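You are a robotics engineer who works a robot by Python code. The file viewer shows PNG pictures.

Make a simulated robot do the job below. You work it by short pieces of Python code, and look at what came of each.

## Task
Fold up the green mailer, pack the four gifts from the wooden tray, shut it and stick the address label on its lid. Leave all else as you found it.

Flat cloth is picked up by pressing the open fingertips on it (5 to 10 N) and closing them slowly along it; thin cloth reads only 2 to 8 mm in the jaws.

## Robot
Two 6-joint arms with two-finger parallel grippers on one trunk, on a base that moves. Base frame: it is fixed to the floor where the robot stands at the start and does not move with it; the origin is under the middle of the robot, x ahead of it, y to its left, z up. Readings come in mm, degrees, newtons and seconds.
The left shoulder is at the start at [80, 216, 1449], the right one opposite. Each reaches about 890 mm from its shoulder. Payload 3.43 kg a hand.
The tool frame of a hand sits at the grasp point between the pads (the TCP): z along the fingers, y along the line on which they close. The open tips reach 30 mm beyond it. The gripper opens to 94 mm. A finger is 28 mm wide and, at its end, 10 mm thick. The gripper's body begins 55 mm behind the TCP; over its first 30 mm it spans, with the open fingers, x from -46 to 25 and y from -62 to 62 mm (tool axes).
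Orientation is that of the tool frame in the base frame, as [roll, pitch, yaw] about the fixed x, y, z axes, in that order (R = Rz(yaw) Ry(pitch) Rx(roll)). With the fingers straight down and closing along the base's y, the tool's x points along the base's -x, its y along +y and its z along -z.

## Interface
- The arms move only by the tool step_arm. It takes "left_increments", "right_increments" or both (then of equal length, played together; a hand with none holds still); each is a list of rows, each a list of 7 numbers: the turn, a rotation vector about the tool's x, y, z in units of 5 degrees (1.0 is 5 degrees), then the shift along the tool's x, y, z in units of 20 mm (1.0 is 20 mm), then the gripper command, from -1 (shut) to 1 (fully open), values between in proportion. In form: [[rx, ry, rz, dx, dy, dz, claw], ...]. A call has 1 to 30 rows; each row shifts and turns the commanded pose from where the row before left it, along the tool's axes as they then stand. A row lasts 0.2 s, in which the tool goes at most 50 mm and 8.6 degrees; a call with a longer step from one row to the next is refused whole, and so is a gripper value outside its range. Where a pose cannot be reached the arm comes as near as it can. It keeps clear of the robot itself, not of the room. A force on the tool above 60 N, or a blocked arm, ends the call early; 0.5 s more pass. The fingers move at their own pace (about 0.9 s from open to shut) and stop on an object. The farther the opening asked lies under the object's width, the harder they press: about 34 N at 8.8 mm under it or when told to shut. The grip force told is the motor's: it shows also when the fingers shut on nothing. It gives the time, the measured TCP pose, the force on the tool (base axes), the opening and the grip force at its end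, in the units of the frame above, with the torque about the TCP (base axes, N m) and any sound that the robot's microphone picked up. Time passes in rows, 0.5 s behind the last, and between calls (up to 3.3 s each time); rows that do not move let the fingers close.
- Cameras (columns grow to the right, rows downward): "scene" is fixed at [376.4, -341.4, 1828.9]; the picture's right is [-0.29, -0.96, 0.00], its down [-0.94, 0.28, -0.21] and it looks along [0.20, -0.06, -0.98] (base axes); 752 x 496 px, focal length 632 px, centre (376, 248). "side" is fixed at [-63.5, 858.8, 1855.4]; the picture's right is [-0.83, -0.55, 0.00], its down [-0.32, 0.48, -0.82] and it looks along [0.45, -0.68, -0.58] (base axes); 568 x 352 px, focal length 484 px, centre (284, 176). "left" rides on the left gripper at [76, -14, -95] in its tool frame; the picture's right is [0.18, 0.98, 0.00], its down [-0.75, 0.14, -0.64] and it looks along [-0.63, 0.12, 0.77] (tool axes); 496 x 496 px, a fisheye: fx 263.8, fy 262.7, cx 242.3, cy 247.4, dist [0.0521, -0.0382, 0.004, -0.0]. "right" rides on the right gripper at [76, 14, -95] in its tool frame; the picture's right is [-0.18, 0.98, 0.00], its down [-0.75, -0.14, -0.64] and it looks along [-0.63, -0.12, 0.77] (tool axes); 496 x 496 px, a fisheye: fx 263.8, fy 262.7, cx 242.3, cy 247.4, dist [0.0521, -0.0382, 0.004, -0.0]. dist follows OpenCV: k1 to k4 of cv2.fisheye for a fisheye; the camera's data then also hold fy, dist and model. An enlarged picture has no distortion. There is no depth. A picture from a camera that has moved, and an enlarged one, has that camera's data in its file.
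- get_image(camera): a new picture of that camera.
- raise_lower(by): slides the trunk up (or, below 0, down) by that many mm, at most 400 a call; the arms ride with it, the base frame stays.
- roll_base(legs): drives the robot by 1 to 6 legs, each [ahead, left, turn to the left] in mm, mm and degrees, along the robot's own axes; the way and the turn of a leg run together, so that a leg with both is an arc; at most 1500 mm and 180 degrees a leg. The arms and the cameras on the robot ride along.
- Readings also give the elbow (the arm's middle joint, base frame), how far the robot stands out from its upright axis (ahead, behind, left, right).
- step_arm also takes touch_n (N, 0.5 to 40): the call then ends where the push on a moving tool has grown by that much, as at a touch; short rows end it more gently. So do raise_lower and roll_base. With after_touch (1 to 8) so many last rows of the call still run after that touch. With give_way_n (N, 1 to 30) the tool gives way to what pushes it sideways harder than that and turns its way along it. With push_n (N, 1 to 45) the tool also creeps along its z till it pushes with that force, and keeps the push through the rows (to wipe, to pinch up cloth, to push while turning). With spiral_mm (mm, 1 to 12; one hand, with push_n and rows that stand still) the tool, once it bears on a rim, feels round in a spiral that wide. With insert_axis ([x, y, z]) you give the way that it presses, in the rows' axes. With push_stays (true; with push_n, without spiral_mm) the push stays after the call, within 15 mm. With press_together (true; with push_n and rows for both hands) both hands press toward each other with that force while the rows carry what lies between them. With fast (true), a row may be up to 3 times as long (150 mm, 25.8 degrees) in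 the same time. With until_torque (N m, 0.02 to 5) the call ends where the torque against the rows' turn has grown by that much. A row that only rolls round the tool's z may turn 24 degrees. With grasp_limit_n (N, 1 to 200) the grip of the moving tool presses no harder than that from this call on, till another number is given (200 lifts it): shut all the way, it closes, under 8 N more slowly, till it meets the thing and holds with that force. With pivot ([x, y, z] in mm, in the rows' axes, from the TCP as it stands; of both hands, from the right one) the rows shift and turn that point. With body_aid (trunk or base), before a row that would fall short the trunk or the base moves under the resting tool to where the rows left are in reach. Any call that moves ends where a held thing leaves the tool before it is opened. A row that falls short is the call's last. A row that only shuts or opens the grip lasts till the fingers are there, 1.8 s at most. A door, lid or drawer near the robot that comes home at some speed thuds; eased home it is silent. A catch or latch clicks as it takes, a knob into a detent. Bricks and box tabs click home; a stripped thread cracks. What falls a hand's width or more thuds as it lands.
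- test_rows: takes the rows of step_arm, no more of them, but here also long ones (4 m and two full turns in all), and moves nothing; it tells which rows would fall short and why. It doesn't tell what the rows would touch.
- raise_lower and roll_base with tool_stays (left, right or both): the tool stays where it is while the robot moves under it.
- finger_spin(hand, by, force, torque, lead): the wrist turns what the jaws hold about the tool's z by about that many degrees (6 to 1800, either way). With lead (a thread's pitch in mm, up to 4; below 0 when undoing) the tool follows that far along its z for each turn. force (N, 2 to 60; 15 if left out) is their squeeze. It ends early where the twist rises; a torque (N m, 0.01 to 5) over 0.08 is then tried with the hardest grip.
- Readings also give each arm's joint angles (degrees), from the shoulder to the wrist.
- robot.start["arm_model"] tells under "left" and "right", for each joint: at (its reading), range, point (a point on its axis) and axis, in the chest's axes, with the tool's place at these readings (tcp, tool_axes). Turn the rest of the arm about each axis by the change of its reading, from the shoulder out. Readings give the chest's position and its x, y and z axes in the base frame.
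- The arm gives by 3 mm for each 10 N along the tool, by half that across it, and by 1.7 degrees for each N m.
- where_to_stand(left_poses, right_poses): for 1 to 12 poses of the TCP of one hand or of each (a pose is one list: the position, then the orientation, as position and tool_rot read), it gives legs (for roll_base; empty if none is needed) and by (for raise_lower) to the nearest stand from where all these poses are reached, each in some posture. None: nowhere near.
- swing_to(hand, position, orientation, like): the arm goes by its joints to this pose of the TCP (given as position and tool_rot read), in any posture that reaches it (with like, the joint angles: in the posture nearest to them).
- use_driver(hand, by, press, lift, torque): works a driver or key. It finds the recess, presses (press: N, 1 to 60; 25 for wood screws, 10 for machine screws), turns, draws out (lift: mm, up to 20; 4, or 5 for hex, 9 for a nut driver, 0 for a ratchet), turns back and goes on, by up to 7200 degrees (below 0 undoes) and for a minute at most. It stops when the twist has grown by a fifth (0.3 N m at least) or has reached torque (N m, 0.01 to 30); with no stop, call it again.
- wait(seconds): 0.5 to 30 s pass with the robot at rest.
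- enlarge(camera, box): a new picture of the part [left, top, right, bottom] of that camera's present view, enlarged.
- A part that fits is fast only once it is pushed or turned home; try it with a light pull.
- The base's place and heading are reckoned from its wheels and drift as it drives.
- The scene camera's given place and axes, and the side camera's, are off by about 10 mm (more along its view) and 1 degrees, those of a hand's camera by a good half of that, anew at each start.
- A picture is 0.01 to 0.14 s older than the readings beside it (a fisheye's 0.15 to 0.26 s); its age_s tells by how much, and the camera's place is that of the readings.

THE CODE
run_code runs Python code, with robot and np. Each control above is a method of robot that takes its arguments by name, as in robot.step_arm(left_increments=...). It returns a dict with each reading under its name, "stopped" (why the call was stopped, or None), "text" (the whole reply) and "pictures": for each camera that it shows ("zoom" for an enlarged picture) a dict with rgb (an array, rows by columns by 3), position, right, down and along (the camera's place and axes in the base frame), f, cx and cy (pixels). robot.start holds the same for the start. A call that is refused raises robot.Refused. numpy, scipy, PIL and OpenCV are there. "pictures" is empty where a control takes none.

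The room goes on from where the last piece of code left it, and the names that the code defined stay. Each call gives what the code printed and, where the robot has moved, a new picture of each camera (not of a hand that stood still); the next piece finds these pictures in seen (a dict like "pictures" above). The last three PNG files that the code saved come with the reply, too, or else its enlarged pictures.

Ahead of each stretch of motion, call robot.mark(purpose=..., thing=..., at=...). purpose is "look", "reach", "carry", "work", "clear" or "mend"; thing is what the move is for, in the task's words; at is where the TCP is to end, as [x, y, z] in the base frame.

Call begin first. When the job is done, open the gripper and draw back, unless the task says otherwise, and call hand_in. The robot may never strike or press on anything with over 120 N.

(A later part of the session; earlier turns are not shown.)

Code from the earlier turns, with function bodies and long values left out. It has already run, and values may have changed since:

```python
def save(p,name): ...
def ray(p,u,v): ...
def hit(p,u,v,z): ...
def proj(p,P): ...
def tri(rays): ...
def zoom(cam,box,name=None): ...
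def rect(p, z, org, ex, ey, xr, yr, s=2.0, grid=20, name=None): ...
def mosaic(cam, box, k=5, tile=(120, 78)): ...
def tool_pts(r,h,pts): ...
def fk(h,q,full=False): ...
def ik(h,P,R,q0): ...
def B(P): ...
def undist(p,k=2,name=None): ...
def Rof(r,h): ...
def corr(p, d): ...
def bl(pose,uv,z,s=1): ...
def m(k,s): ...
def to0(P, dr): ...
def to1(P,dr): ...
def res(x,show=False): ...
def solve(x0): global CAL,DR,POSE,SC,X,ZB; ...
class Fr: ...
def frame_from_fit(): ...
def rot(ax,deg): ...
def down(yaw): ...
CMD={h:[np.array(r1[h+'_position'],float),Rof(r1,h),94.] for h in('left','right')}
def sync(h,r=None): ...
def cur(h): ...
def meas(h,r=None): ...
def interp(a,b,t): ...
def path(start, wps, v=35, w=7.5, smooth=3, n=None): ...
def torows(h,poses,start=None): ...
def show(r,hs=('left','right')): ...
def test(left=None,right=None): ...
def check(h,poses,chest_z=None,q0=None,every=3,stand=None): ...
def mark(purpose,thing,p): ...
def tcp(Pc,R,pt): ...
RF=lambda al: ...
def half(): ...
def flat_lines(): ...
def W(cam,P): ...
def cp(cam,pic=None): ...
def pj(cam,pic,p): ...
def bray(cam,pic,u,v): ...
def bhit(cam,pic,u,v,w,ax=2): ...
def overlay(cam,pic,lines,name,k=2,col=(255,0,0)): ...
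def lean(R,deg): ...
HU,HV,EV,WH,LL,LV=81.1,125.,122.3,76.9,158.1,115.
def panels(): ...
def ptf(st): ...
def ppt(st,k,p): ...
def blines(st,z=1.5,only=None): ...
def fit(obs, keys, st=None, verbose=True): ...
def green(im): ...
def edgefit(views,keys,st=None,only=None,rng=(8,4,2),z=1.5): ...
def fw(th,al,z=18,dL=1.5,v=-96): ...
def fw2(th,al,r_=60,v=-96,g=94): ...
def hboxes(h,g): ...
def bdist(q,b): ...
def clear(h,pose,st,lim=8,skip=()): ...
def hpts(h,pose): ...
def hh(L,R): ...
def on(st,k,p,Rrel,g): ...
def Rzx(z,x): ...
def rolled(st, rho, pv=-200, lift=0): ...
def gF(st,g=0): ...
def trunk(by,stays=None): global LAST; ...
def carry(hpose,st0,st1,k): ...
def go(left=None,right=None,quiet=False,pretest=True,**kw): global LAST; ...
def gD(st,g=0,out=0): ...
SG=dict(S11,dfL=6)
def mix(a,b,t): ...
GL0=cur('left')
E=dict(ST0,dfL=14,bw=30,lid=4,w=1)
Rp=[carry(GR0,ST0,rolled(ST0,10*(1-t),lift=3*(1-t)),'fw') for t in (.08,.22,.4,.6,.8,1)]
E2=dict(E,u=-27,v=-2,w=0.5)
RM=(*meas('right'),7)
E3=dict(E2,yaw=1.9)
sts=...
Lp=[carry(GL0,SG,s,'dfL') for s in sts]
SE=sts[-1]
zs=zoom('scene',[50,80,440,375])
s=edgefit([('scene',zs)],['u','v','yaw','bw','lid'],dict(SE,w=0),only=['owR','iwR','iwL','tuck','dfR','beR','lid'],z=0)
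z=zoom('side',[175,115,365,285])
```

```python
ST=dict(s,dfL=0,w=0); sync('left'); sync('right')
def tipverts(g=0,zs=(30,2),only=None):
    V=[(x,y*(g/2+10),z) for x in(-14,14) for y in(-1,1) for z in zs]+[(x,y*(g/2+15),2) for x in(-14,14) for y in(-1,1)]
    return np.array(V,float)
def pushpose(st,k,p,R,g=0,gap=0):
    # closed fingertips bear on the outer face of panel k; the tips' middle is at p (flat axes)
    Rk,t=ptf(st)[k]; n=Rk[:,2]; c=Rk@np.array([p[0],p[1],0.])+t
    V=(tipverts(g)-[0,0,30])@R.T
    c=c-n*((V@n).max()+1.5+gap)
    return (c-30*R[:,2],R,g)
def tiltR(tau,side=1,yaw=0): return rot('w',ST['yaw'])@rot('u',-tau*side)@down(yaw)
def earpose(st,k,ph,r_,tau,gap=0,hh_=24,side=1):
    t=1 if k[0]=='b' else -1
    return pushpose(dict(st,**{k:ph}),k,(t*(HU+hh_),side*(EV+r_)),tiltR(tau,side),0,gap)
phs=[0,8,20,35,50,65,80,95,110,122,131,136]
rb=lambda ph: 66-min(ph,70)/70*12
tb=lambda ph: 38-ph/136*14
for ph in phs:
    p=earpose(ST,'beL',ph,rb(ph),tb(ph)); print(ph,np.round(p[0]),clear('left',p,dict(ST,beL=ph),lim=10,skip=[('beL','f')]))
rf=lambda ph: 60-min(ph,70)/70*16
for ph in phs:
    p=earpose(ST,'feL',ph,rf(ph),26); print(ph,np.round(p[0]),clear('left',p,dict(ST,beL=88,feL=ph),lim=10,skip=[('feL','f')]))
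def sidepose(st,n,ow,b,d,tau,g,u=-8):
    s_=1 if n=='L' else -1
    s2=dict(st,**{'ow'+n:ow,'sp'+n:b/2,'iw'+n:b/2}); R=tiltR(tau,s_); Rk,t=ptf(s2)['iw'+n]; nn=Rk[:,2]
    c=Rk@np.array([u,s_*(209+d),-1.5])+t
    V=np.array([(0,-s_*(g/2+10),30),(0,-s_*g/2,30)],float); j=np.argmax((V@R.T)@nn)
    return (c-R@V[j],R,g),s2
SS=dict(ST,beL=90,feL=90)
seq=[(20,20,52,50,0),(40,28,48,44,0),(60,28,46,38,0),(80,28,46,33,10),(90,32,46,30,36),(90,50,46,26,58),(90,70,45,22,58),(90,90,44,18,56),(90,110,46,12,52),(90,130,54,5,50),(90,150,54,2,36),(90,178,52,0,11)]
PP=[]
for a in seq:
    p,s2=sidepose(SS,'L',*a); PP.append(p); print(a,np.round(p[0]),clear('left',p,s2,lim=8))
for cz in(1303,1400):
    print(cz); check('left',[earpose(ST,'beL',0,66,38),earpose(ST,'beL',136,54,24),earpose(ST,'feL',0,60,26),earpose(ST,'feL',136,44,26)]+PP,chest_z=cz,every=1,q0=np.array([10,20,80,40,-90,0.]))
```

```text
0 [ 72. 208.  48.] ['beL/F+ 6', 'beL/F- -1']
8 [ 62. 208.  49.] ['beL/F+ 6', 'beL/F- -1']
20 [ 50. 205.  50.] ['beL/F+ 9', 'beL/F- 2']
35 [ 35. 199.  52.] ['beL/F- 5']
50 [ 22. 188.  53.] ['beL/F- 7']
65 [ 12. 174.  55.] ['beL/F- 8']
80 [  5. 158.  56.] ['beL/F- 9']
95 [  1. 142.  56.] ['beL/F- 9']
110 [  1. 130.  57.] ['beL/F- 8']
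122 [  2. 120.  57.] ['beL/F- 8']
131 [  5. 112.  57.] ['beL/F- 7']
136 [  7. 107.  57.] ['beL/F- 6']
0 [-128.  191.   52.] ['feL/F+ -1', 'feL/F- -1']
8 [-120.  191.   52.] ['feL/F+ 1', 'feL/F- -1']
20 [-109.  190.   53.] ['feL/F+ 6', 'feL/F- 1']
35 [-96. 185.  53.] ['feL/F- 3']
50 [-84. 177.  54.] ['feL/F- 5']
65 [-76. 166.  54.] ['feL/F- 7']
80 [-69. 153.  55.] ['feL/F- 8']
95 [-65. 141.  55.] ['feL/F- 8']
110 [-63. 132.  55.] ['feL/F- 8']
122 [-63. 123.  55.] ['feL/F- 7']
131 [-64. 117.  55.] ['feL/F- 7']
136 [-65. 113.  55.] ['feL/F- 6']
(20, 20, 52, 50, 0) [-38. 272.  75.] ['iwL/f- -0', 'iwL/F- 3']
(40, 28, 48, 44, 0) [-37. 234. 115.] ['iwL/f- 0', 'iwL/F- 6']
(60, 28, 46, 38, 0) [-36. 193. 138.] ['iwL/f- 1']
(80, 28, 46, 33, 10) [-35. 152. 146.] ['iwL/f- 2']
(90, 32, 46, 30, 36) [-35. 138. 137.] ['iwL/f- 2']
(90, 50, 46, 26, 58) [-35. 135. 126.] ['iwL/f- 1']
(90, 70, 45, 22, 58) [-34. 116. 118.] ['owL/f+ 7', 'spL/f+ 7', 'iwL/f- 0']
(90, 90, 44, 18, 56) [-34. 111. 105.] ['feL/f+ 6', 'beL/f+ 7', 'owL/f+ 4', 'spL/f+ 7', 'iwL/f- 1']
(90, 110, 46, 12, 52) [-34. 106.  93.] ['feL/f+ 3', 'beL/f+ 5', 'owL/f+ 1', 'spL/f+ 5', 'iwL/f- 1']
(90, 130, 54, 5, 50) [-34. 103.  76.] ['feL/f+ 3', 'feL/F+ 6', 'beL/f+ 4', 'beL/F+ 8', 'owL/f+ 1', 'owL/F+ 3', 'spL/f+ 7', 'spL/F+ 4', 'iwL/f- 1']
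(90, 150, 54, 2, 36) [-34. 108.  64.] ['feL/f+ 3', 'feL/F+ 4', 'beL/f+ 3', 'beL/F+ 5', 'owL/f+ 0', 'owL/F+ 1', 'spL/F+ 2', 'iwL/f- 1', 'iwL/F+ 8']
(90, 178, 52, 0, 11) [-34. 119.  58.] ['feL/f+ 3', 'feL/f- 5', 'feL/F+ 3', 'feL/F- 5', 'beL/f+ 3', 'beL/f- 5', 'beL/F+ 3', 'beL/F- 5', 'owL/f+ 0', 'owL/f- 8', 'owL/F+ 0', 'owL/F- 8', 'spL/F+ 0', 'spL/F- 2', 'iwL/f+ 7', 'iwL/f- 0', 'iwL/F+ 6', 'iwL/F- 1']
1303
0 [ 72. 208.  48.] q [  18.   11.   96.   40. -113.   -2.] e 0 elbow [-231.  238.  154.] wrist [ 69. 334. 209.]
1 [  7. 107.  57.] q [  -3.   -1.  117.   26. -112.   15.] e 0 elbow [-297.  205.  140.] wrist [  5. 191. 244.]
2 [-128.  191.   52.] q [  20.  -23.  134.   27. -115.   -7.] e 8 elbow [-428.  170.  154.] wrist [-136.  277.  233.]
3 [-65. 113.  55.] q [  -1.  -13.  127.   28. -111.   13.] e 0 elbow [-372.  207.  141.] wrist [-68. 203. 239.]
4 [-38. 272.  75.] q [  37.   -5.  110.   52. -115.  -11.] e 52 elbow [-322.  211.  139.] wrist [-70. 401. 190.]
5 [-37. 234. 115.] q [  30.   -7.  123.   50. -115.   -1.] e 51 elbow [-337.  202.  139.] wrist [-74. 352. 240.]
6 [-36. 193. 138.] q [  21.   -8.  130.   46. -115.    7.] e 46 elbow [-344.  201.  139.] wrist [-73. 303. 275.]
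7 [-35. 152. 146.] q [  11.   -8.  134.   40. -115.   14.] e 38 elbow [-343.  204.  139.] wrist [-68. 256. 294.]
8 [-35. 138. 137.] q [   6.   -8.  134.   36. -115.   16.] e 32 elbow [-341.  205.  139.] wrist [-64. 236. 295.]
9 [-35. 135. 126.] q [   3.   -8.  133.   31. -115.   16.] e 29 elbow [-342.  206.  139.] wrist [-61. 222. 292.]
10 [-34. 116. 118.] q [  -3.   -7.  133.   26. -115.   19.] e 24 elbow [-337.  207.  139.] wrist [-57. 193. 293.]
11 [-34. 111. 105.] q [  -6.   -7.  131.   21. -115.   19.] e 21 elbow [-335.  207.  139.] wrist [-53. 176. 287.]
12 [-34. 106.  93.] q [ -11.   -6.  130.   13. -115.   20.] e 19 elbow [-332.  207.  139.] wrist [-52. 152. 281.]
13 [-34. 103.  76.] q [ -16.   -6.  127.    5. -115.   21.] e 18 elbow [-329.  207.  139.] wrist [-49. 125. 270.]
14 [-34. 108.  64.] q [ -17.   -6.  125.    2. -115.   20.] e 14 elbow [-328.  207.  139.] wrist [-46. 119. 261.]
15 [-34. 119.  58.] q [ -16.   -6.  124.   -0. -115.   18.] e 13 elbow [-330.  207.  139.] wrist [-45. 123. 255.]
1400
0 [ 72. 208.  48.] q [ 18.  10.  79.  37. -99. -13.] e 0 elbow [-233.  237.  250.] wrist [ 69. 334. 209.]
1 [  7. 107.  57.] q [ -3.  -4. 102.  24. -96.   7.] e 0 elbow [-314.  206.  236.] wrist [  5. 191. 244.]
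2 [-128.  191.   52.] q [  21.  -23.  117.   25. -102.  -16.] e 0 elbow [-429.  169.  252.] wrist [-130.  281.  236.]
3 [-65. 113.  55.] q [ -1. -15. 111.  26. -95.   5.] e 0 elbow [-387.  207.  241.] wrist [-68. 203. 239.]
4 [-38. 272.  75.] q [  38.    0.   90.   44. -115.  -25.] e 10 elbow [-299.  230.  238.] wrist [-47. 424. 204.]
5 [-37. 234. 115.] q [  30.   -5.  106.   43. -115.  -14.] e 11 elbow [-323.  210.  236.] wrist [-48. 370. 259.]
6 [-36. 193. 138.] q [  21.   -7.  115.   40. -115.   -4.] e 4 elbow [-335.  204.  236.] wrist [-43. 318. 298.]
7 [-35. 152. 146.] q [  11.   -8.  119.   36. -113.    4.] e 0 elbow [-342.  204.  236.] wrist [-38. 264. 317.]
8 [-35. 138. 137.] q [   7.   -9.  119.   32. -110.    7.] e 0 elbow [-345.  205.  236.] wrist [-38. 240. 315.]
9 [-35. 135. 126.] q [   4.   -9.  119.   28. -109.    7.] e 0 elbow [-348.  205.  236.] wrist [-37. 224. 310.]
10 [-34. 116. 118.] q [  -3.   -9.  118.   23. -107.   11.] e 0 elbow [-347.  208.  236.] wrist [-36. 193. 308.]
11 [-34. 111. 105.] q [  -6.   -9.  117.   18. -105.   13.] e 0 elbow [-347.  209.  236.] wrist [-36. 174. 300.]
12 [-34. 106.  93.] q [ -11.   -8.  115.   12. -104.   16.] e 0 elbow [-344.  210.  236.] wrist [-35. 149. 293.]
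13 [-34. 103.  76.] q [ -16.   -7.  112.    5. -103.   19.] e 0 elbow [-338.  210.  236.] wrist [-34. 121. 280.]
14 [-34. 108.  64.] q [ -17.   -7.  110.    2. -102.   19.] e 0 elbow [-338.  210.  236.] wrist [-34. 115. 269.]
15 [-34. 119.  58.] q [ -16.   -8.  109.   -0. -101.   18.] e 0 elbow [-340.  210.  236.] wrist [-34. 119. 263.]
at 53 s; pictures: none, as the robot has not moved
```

```python
p0=earpose(ST,'beL',0,66,38,gap=7)
mark('reach','green mailer',p0[0])
r=trunk(147,'both'); CMD['left'][2]=44; CMD['right'][2]=0
c=cur('left')
Lp=path(c,[(c[0]-72*c[1][:,2],None,44),(p0[0]+[14,34,36],interp(c,p0,.8)[1],0),p0],v=30,smooth=2)
for p in Lp: print(np.round(p[0]),round(p[2]),clear('left',p,ST,lim=7))
```

```text
left P [ 64.2 156.6 157.7] err [0. 0. 0.] ang 0.0 F [1.  1.4 0.1] T [-3. -1. -2.] open 44.4 0.1 q [  23   11   60   84 -104 -101]
right P [-105.2  -95.4   50.9] err [0. 0. 0.] ang 0.0 F [0.9 1.5 3.5] T [-21.  -4.   6.] open 6.8 34.2 q [-14 -20 107  21 -80 -81]
  t 55.4 chest z 1446.9 stopped: None []
[ 62. 171. 158.] 44 []
[ 58. 200. 158.] 44 []
[ 56. 221. 157.] 43 []
[ 58. 229. 151.] 40 []
[ 62. 231. 144.] 35 []
[ 66. 232. 136.] 31 []
[ 70. 234. 128.] 26 []
[ 74. 235. 121.] 22 []
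[ 78. 236. 113.] 18 []
[ 82. 238. 106.] 13 []
[ 86. 239.  98.] 9 []
[ 89. 241.  91.] 4 []
[ 91. 238.  81.] 1 []
[ 88. 228.  69.] 0 []
[ 82. 215.  54.] 0 []
[ 79. 208.  47.] 0 ['beL/F- 6']
at 55 s; pictures: scene, side
```

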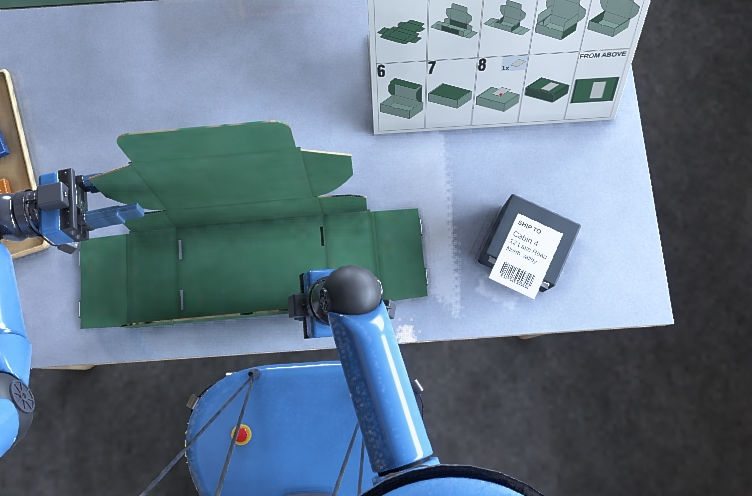

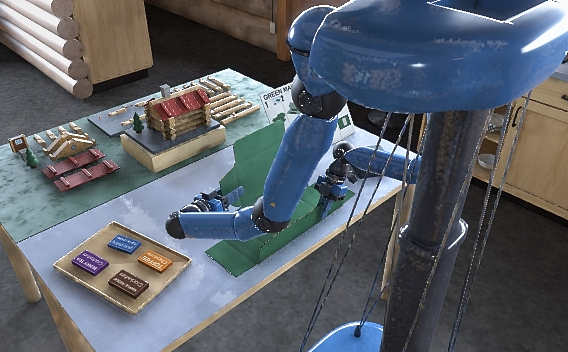

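```python
r=go(Lp,quiet=True)
sw=[earpose(ST,'beL',ph,rb(ph),tb(ph)) for ph in (0,10,24,40,57,74,91,107,121,131,137,137)]
mark('work','green mailer',sw[-1][0])
r=go(sw)
zs=zoom('scene',[90,170,260,340]); overlay('scene',zs,blines(dict(ST,beL=137)),'a.png',k=1)
PLa=r['pictures']['left']; overlay('left',PLa,blines(dict(ST,beL=137)),'b.png')
r=go([earpose(ST,'beL',ph,54,26) for ph in (130,116,100,85,72,64)])
overlay('left',r['pictures']['left'],blines(dict(ST,beL=90)),'c.png')
```

```text
left P [  7.8 108.   59. ] err [0.3 1.7 2. ] ang 0.1 F [-0.2  1.5 -0.9] T [ 4. -3.  0.] open 0.0 24.2 q [ -3  -3  93  24 -88   4]
right P [-105.4  -96.    50.9] err [-0.2 -0.6  0. ] ang 0.3 F [ 0.6 -0.2  2.7] T [-18.  -5.  -9.] open 6.8 34.1 q [-14 -21 107  21 -80 -81]
  t 61.7 chest z 1447.0 stopped: None ["left joints allow a turn about the tool's z of: [170.0, -160.0]"]
Traceback (most recent call last):
  File "code47", line 7, in <module>
    PLa=r['pictures']['left']; overlay('left',PLa,blines(dict(ST,beL=137)),'b.png')
        ~~~~~~~~~~~~~^^^^^^^^
KeyError: 'left'
at 62 s; pictures: scene, left, side, a.png
```

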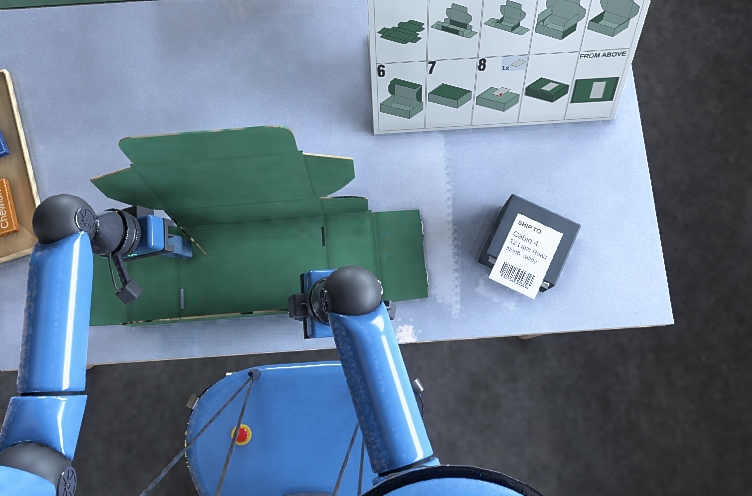

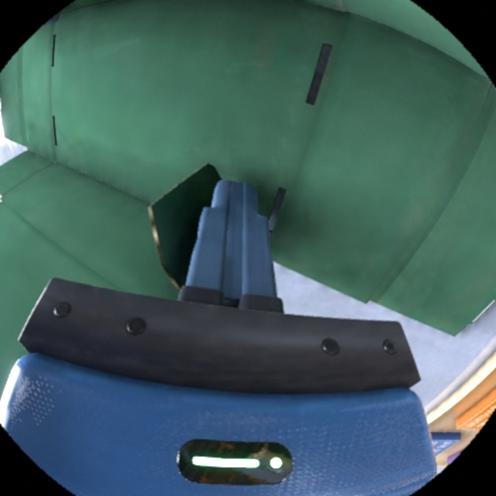

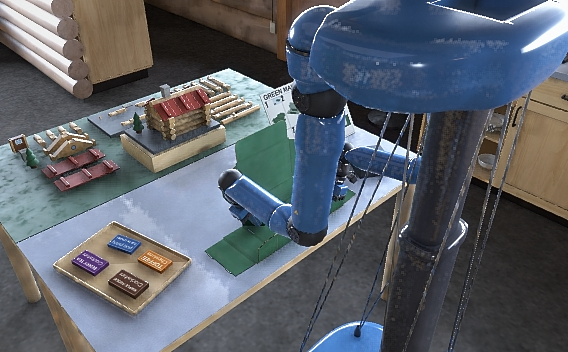

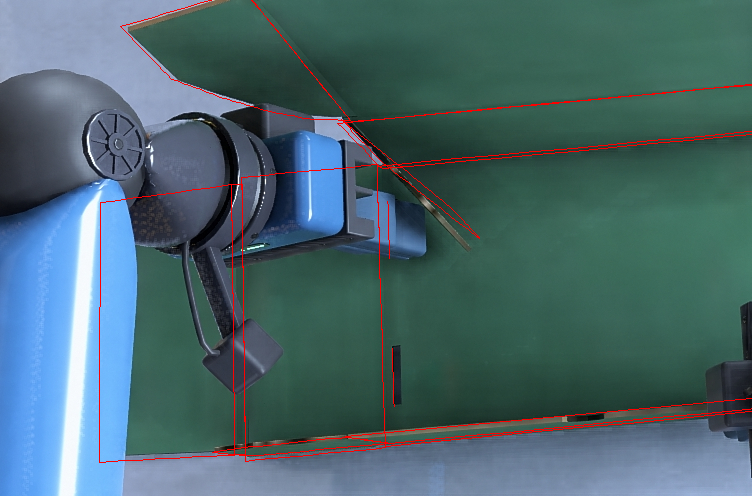

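```python
def img(cam): return robot.get_image(camera=cam)['pictures'][cam]
PLa=seen['left']
s=fit([('left',PLa,'beL',(85.5,197,0),(209,164)),('left',PLa,'beL',(140,198.7,0),(150,207)),('scene',zs,'beL',(85.5,197,0),(470,249)),('scene',zs,'base',(-26,119.4),(396,346)),('scene',zs,'base',(-59.4,119.4),(397,404))],['u','v','beL','bw'],dict(ST,beL=133))
ex_=float(np.clip(136-s['beL'],0,8)); print(ex_)
r=go([earpose(ST,'beL',ph,54,24) for ph in (137+ex_,137+ex_,137+ex_,132,118,102,87,74,66)])
overlay('left',img('left'),blines(dict(ST,beL=90)),'c.png')
```

```text
{'u': -22.6, 'v': -4.2, 'beL': 130.9, 'bw': 85.1} res mm [1.8 0.4 0.7 0.7 1.3]
5.09787209564692
left P [ 11.7 169.3  57.9] err [-0.8 -0.9  1.5] ang 0.1 F [ 0.1  0.  -0.4] T [ 3. -3.  1.] open 0.0 23.6 q [  8  -2  92  24 -92  -6]
right P [-105.6  -95.8   50.9] err [-0.4 -0.4  0. ] ang 0.2 F [0.7 0.8 3. ] T [-19.  -4.  -4.] open 6.8 33.8 q [-14 -20 107  21 -80 -81]
  t 64.1 chest z 1447.0 stopped: None ["left joints allow a turn about the tool's z of: [160.0, -170.0]"]
at 64 s; pictures: scene, left, side, c.png
```

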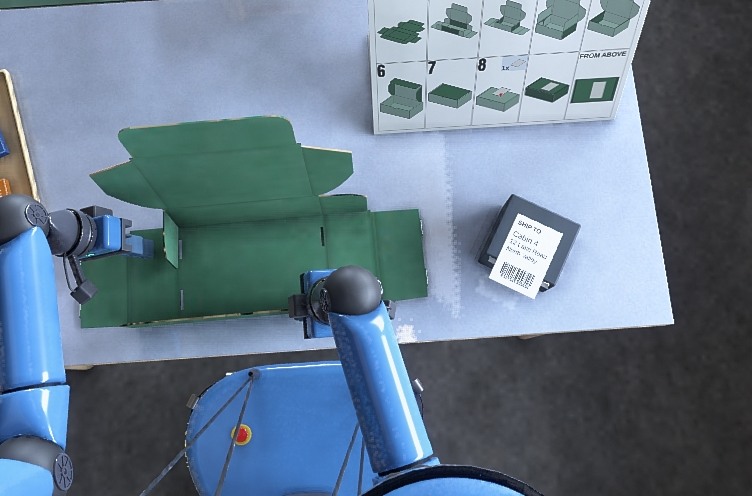

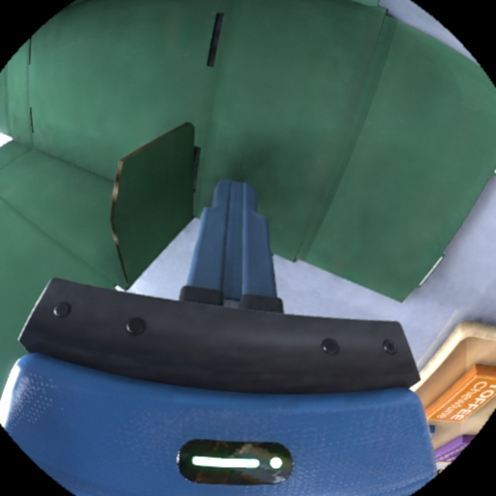

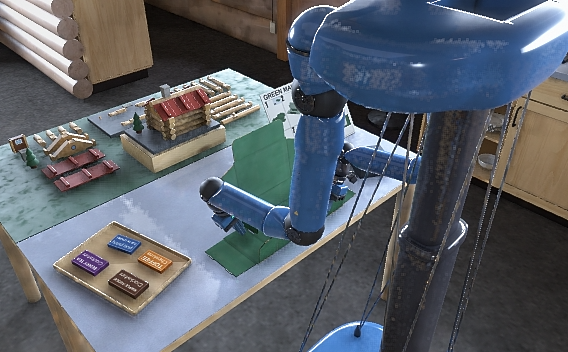

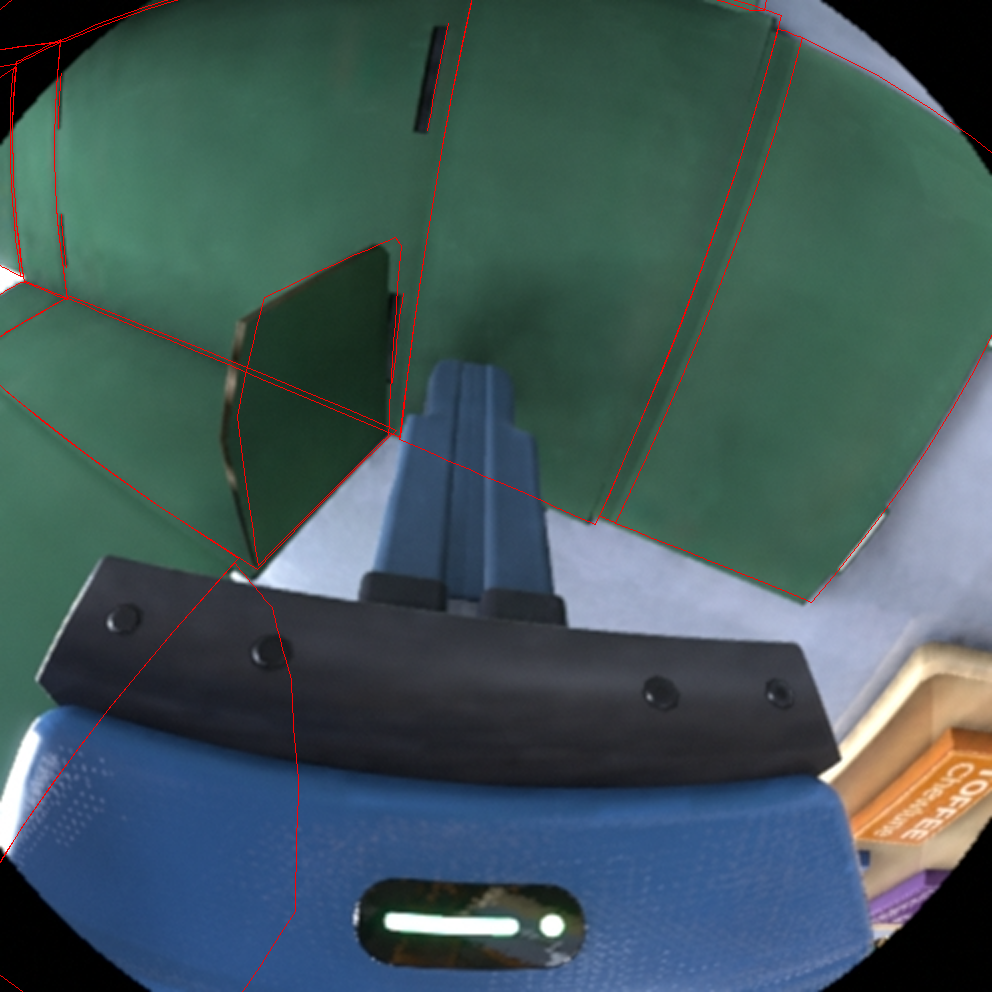

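```python
zs=zoom('scene',[50,80,440,375]); 
s=edgefit([('scene',zs)],['u','v','yaw','bw','lid'],dict(ST,beL=91,bw=83),only=['owR','iwR','iwL','tuck','dfR','dfL','beR','lid'],z=0)
ST=s
p0=earpose(ST,'feL',0,60,26,gap=6)
c=cur('left')
Lp=path(c,[(np.array([-70,240,62.]),None,0),(np.array([-134,240,58.]),None,0),p0],v=30,smooth=2)
sw=[earpose(ST,'feL',ph,rf(ph),26) for ph in (0,12,28,46,64,82,100,116,129,137,141,141)]
for p in Lp: print(np.round(p[0]),clear('left',p,ST,lim=7))
mark('work','green mailer',sw[-1][0])
r=go(Lp+sw)
overlay('left',img('left'),blines(dict(ST,feL=136)),'c.png')
zs=zoom('scene',[90,200,260,370]); overlay('scene',zs,blines(dict(ST,feL=136)),'a.png',k=1)
```

```text
{'u': -23.03, 'v': -2.26, 'yaw': 1.28, 'bw': 83.7, 'lid': -3.62} n 208 med 0.38
[  2. 179.  57.] []
[-19. 197.  59.] []
[-40. 215.  60.] []
[-62. 232.  61.] []
[-87. 240.  61.] []
[-114.  240.   59.] []
[-131.  229.   57.] []
[-133.  205.   53.] ['feL/f- 6', 'feL/F- 5']
[-133.  191.   51.] ['feL/f+ 7', 'feL/f- 6', 'feL/F+ 5', 'feL/F- 5']
Traceback (most recent call last):
  File "code49", line 11, in <module>
    r=go(Lp+sw)
  File "code40", line 10, in go
    if 'every row is in reach' not in t: raise Exception('not moved: '+t)
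                                         ^^^^^^^^^^^^^^^^^^^^^^^^^^^^^^^^
Exception: not moved: left hand would fall short: row 7 (row 7: the arm would meet the robot's body; short by 13.0 mm and 0.0 degrees; another posture of the arm reaches the last pose; with body_aid the robot looks for a place from which the rows are in reach)
at 64 s; pictures: scene, side, 150_zoom.png
```

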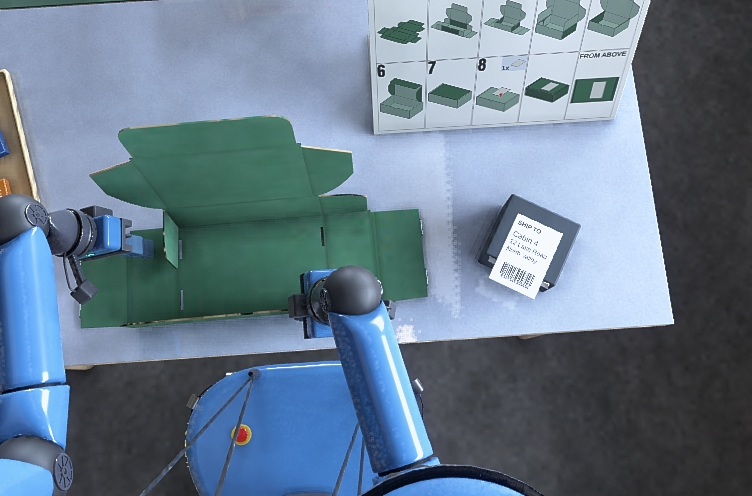

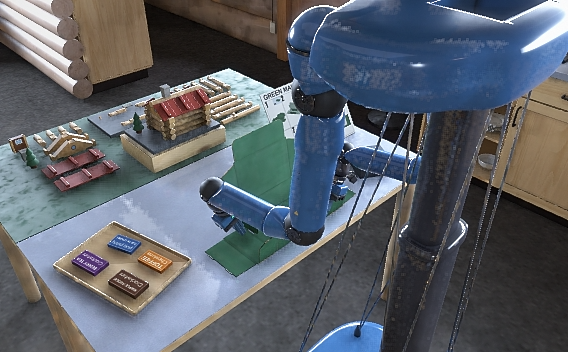

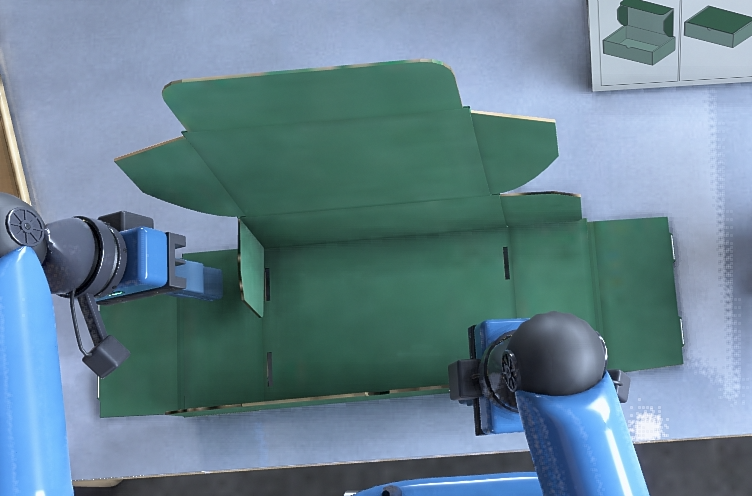

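```python
tf=lambda ph: 8+ph/141*16
p0=earpose(ST,'feL',0,60,8,gap=6)
c=cur('left')
Lp=path(c,[(np.array([-76,226,62.]),tiltR(12),0),(np.array([-136,228,58.]),tiltR(8),0),p0],v=30,smooth=2)
sw=[earpose(ST,'feL',ph,rf(ph),tf(ph)) for ph in (0,12,28,46,64,82,100,116,129,137,141,141)]
for p in Lp: print(np.round(p[0]),clear('left',p,ST,lim=7))
for ph in (82,100,116,141): print(ph,clear('left',earpose(ST,'feL',ph,rf(ph),tf(ph)),dict(ST,feL=ph),lim=10))
mark('work','green mailer',sw[-1][0])
r=go(Lp+sw)
overlay('left',img('left'),blines(dict(ST,feL=136)),'c.png')
zs=zoom('scene',[90,200,260,370]); overlay('scene',zs,blines(dict(ST,feL=136)),'a.png',k=1)
```

```text
[  1. 177.  57.] []
[-21. 191.  59.] []
[-43. 205.  60.] []
[-66. 219.  61.] []
[-90. 226.  61.] []
[-116.  227.   59.] []
[-132.  218.   57.] []
[-134.  195.   55.] ['feL/f+ 7', 'feL/f- 7', 'feL/F+ 6', 'feL/F- 5']
[-133.  182.   54.] ['feL/f+ 6', 'feL/f- 6', 'feL/F+ 4', 'feL/F- 4']
82 ['feL/f+ 10', 'feL/f- 0', 'feL/F- 4']
100 ['feL/f+ 10', 'feL/f- 1', 'feL/F- 5']
116 ['feL/f+ 9', 'feL/f- 1', 'feL/F- 6']
141 ['feL/f+ 6', 'feL/f- 1', 'feL/F- 6']
left P [-67.  109.5  56. ] err [-0.7  1.1  0.9] ang 0.6 F [-1.   2.   0.6] T [5. 2. 0.] open 0.0 24.7 q [ -3 -15 104  24 -87   3]
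right P [-104.6  -96.8   51. ] err [ 0.5 -1.4  0.1] ang 0.2 F [ 0.9 -2.3  0.4] T [-14.  -5. -14.] open 6.8 33.8 q [-14 -21 107  21 -80 -81]
  t 68.7 chest z 1447.0 stopped: None ["left joints allow a turn about the tool's z of: [170.0, -170.0]"]
at 69 s; pictures: scene, left, side, c.png, a.png
```

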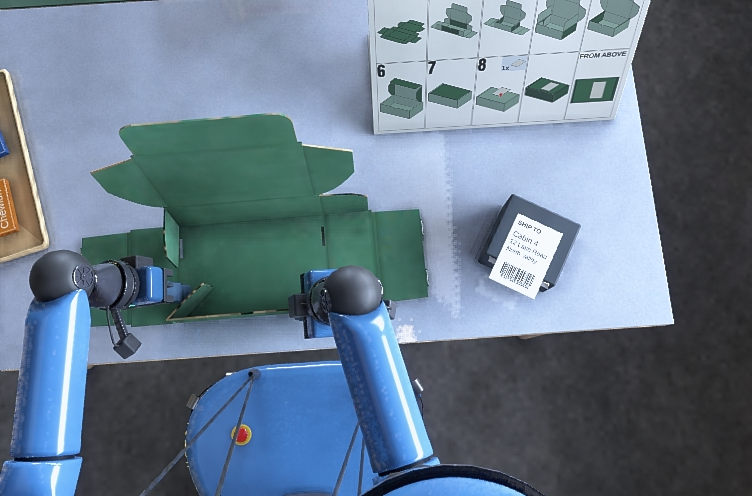

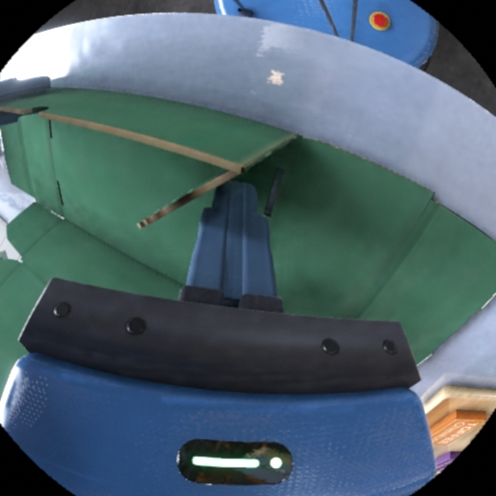

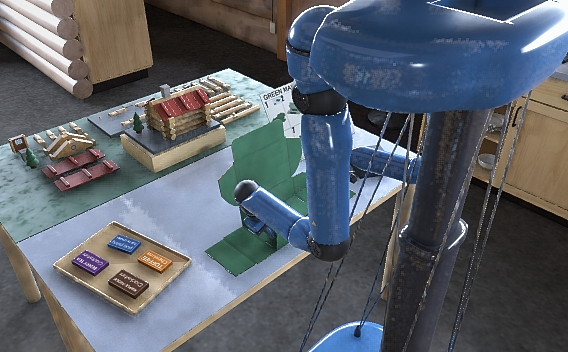

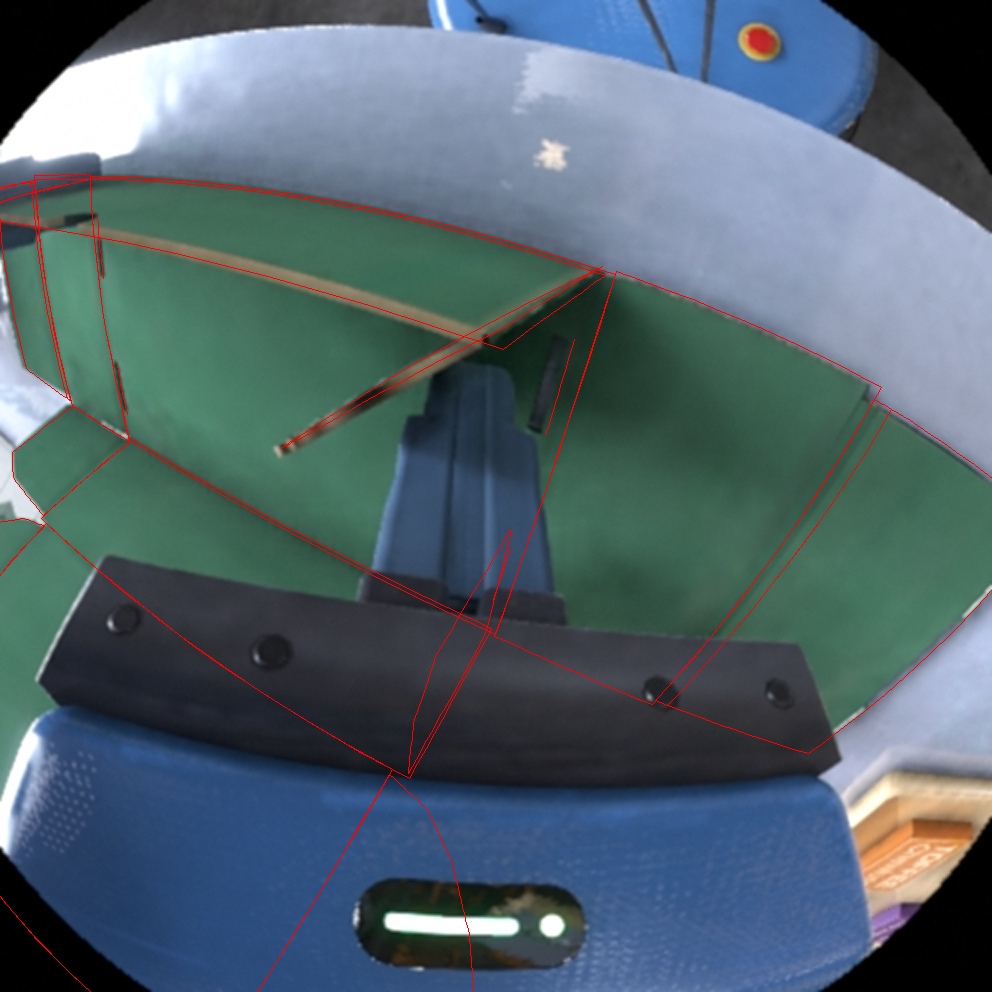

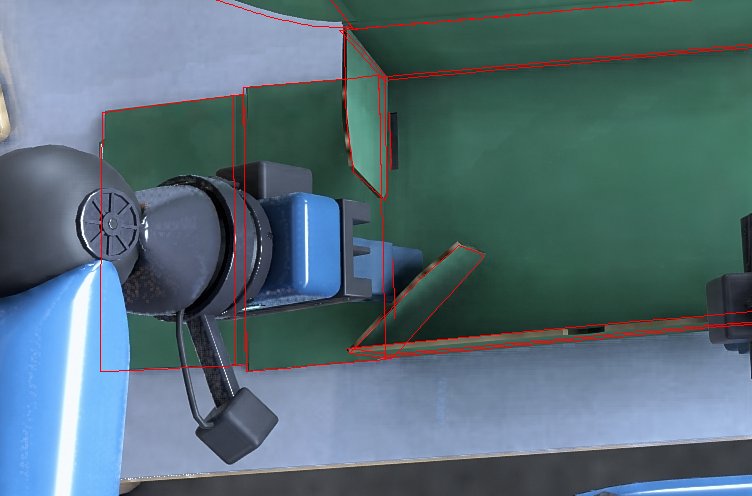

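```python
back=[earpose(ST,'feL',ph,44,24) for ph in (134,118,100,84)]
Rs=tiltR(48)
def tipat(p,R,g=0): return (np.array(p,float)-30*R[:,2],R,g)
e=ppt(ST,'iwL',[-8,284.5,0]); print(e)
preS=tipat([e[0],e[1]+22,15],Rs)
Lp=back+path(back[-1],[tipat([e[0]-14,e[1]-30,34],tiltR(40)),tipat([e[0],e[1]+14,27],Rs),preS],v=30,smooth=2)
for p in Lp[3:]: print(np.round(p[0]),clear('left',p,dict(ST,feL=90),lim=7))
mark('reach','green mailer',preS[0])
r=go(Lp)
sync('right'); GR0=cur('right'); ST0=dict(ST,feL=90)
Rp=[carry(GR0,ST0,rolled(ST0,6*t,lift=2*t),'fw') for t in (.15,.45,.8,1)]
mark('work','green mailer',Rp[-1][0])
r=go(right=Rp)
S6=rolled(ST0,6,lift=2)
overlay('left',img('left'),blines(S6),'c.png')
zs=zoom('scene',[50,150,300,370]); overlay('scene',zs,blines(S6),'a.png',k=2)
```

```text
[-37.4 282.    1.5]
[-66. 148.  55.] ['feL/f- 6']
[-65. 161.  55.] []
[-62. 188.  56.] []
[-58. 215.  56.] []
[-55. 242.  57.] []
[-51. 268.  56.] []
[-45. 294.  52.] []
[-40. 316.  42.] []
[-38. 326.  35.] []
left P [-37.2 327.1  36.9] err [0.7 0.8 1.8] ang 0.2 F [ 0.4 -0.6 -0.4] T [ 1.  0. -1.] open 0.0 24.2 q [  43   11   63   35 -107  -42]
right P [-103.6  -94.6   50.8] err [ 1.5  0.9 -0.1] ang 0.1 F [0.3 0.6 1.4] T [-14.  -3.   7.] open 6.8 34.3 q [-14 -20 107  21 -80 -81]
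  t 71.6 chest z 1447.0 stopped: None ["left joints allow a turn about the tool's z of: [130.0, -210.0]"]
left P [-37.  326.9  36.8] err [0.8 0.7 1.7] ang 0.3 F [-0.   0.6 -0.4] T [-1. -3.  3.] open 0.0 24.2 q [  43   11   63   35 -107  -42]
right P [-104.5 -101.2   62.7] err [-1.  -0.9 -1.3] ang 0.3 F [-0.2 -0.  -0.3] T [-20.   4.  -1.] open 6.8 34.3 q [ -8 -21 108  28 -82 -87]
  t 72.8 chest z 1447.0 stopped: None ["right joints allow a turn about the tool's z of: [260.0, -80.0]"]
at 73 s; pictures: scene, right, left, side, c.png, a.png
```

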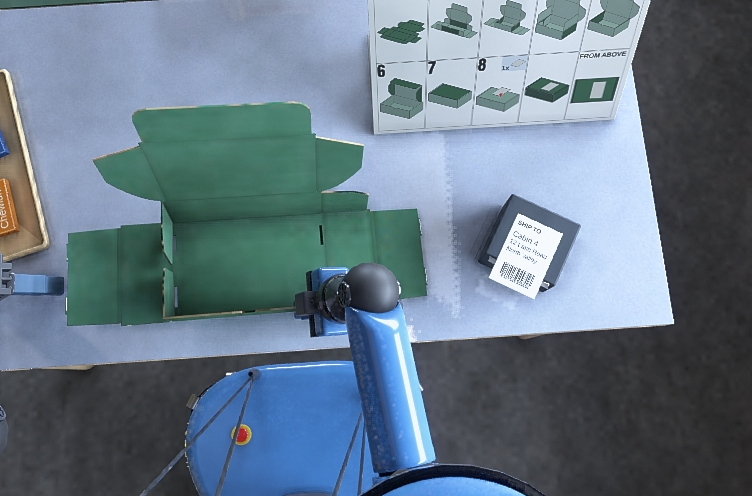

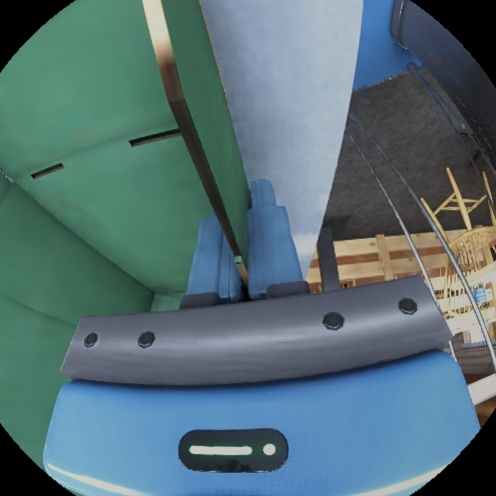

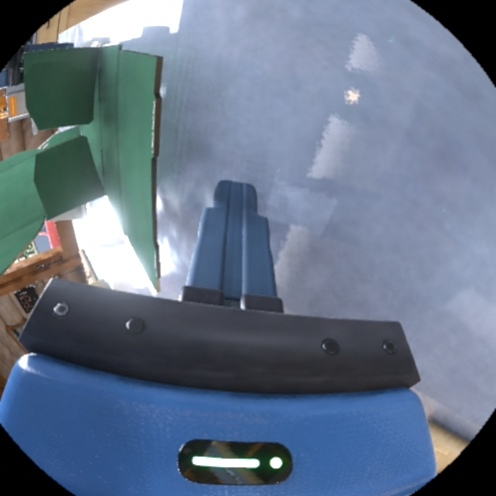

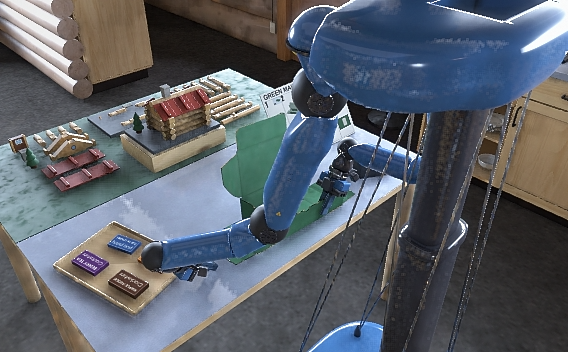

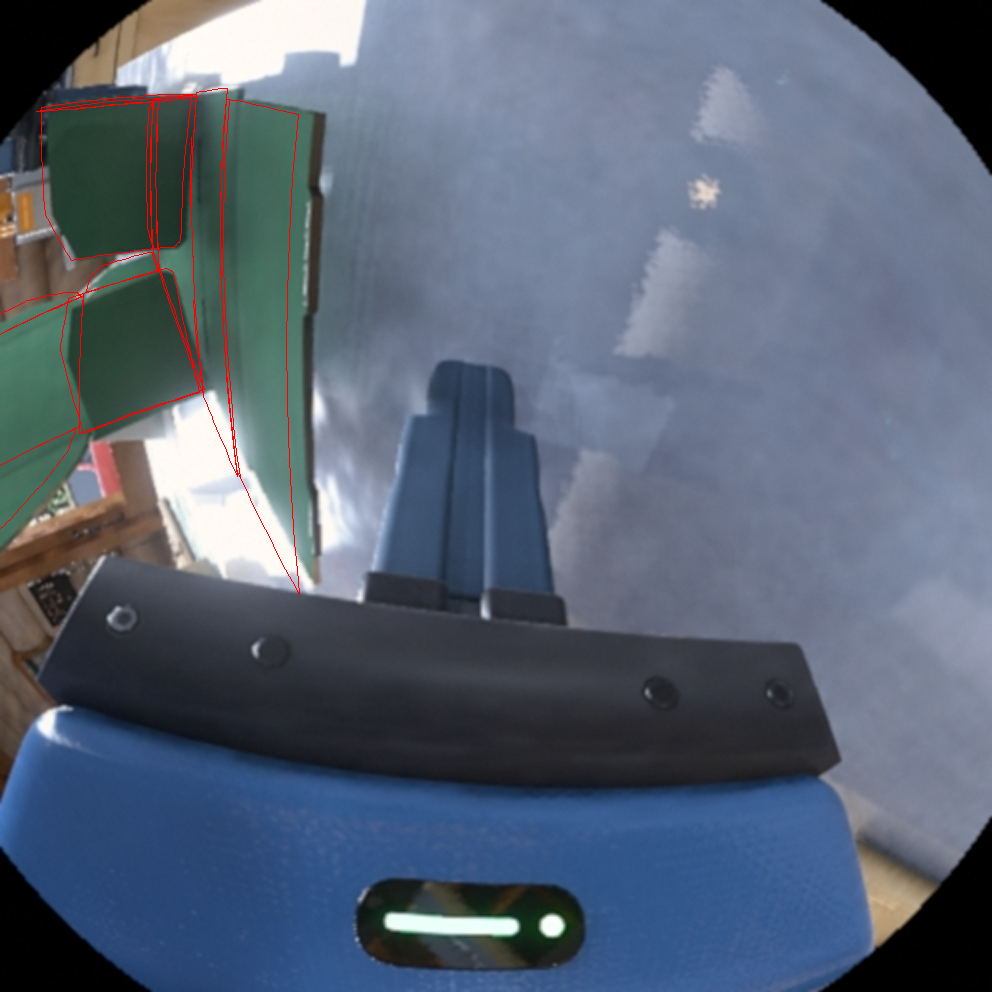

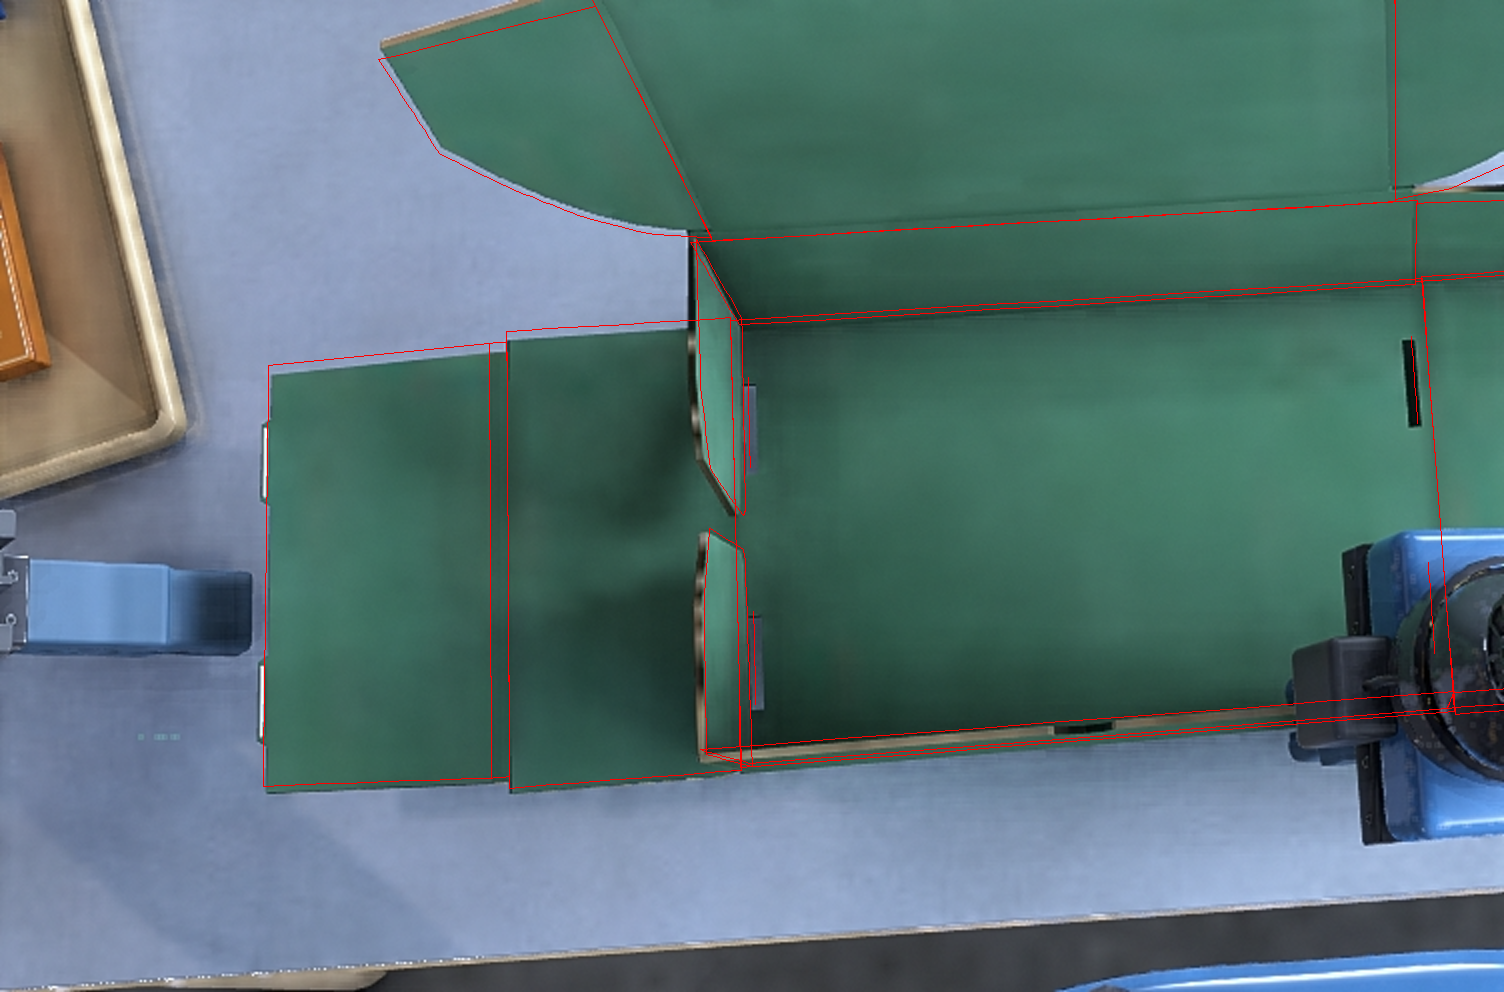

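```python
ST=dict(ST0,u=-24,v=-2.6)
c=cur('left')
under=tipat([e[0],e[1]-24,15],Rs)
L1=path(c,[under],v=14,smooth=2)
mark('reach','green mailer',under[0])
r=go(L1,quiet=True)
K=[sidepose(ST,'L',*a)[0] for a in [(20,20,52,46,0),(40,28,48,40,0),(60,28,46,35,0),(78,28,46,31,8),(90,32,46,29,34)]]
Lp=path(under,[tipat([e[0],e[1]-27,32],Rs)+(7,),K[0]+(10,)]+[k+(16,) for k in K[1:]],smooth=2)
Rp=[carry(GR0,ST0,rolled(ST0,6*t,lift=2*t),'fw') for t in (.85,.6,.35,.12,0)]
mark('work','green mailer',Lp[-1][0])
r=go(Lp+[Lp[-1]],Rp)
S_=sidepose(ST,'L',90,32,46,29,34)[1]
overlay('left',img('left'),blines(S_),'c.png')
z=zoom('side',[185,125,345,275]); overlay('side',z,blines(S_),'a.png')
```

```text
left P [-37.4 135.5 139.6] err [-2.3 -0.1  1.4] ang 0.2 F [0.1 0.7 1.4] T [-5. -7.  5.] open 33.6 0.0 q [   6  -10  113   30 -103    2]
right P [-105.   -95.3   51.1] err [-1.4 -0.7  0.3] ang 0.5 F [ 0.2 -2.   3.3] T [12. -5. -3.] open 6.8 33.8 q [-14 -20 107  21 -80 -81]
  t 77.8 chest z 1447.0 stopped: None ["left joints allow a turn about the tool's z of: [170.0, -170.0]", "right joints allow a turn about the tool's z of: [250.0, -90.0]"]
at 78 s; pictures: scene, right, left, side, c.png, a.png
```

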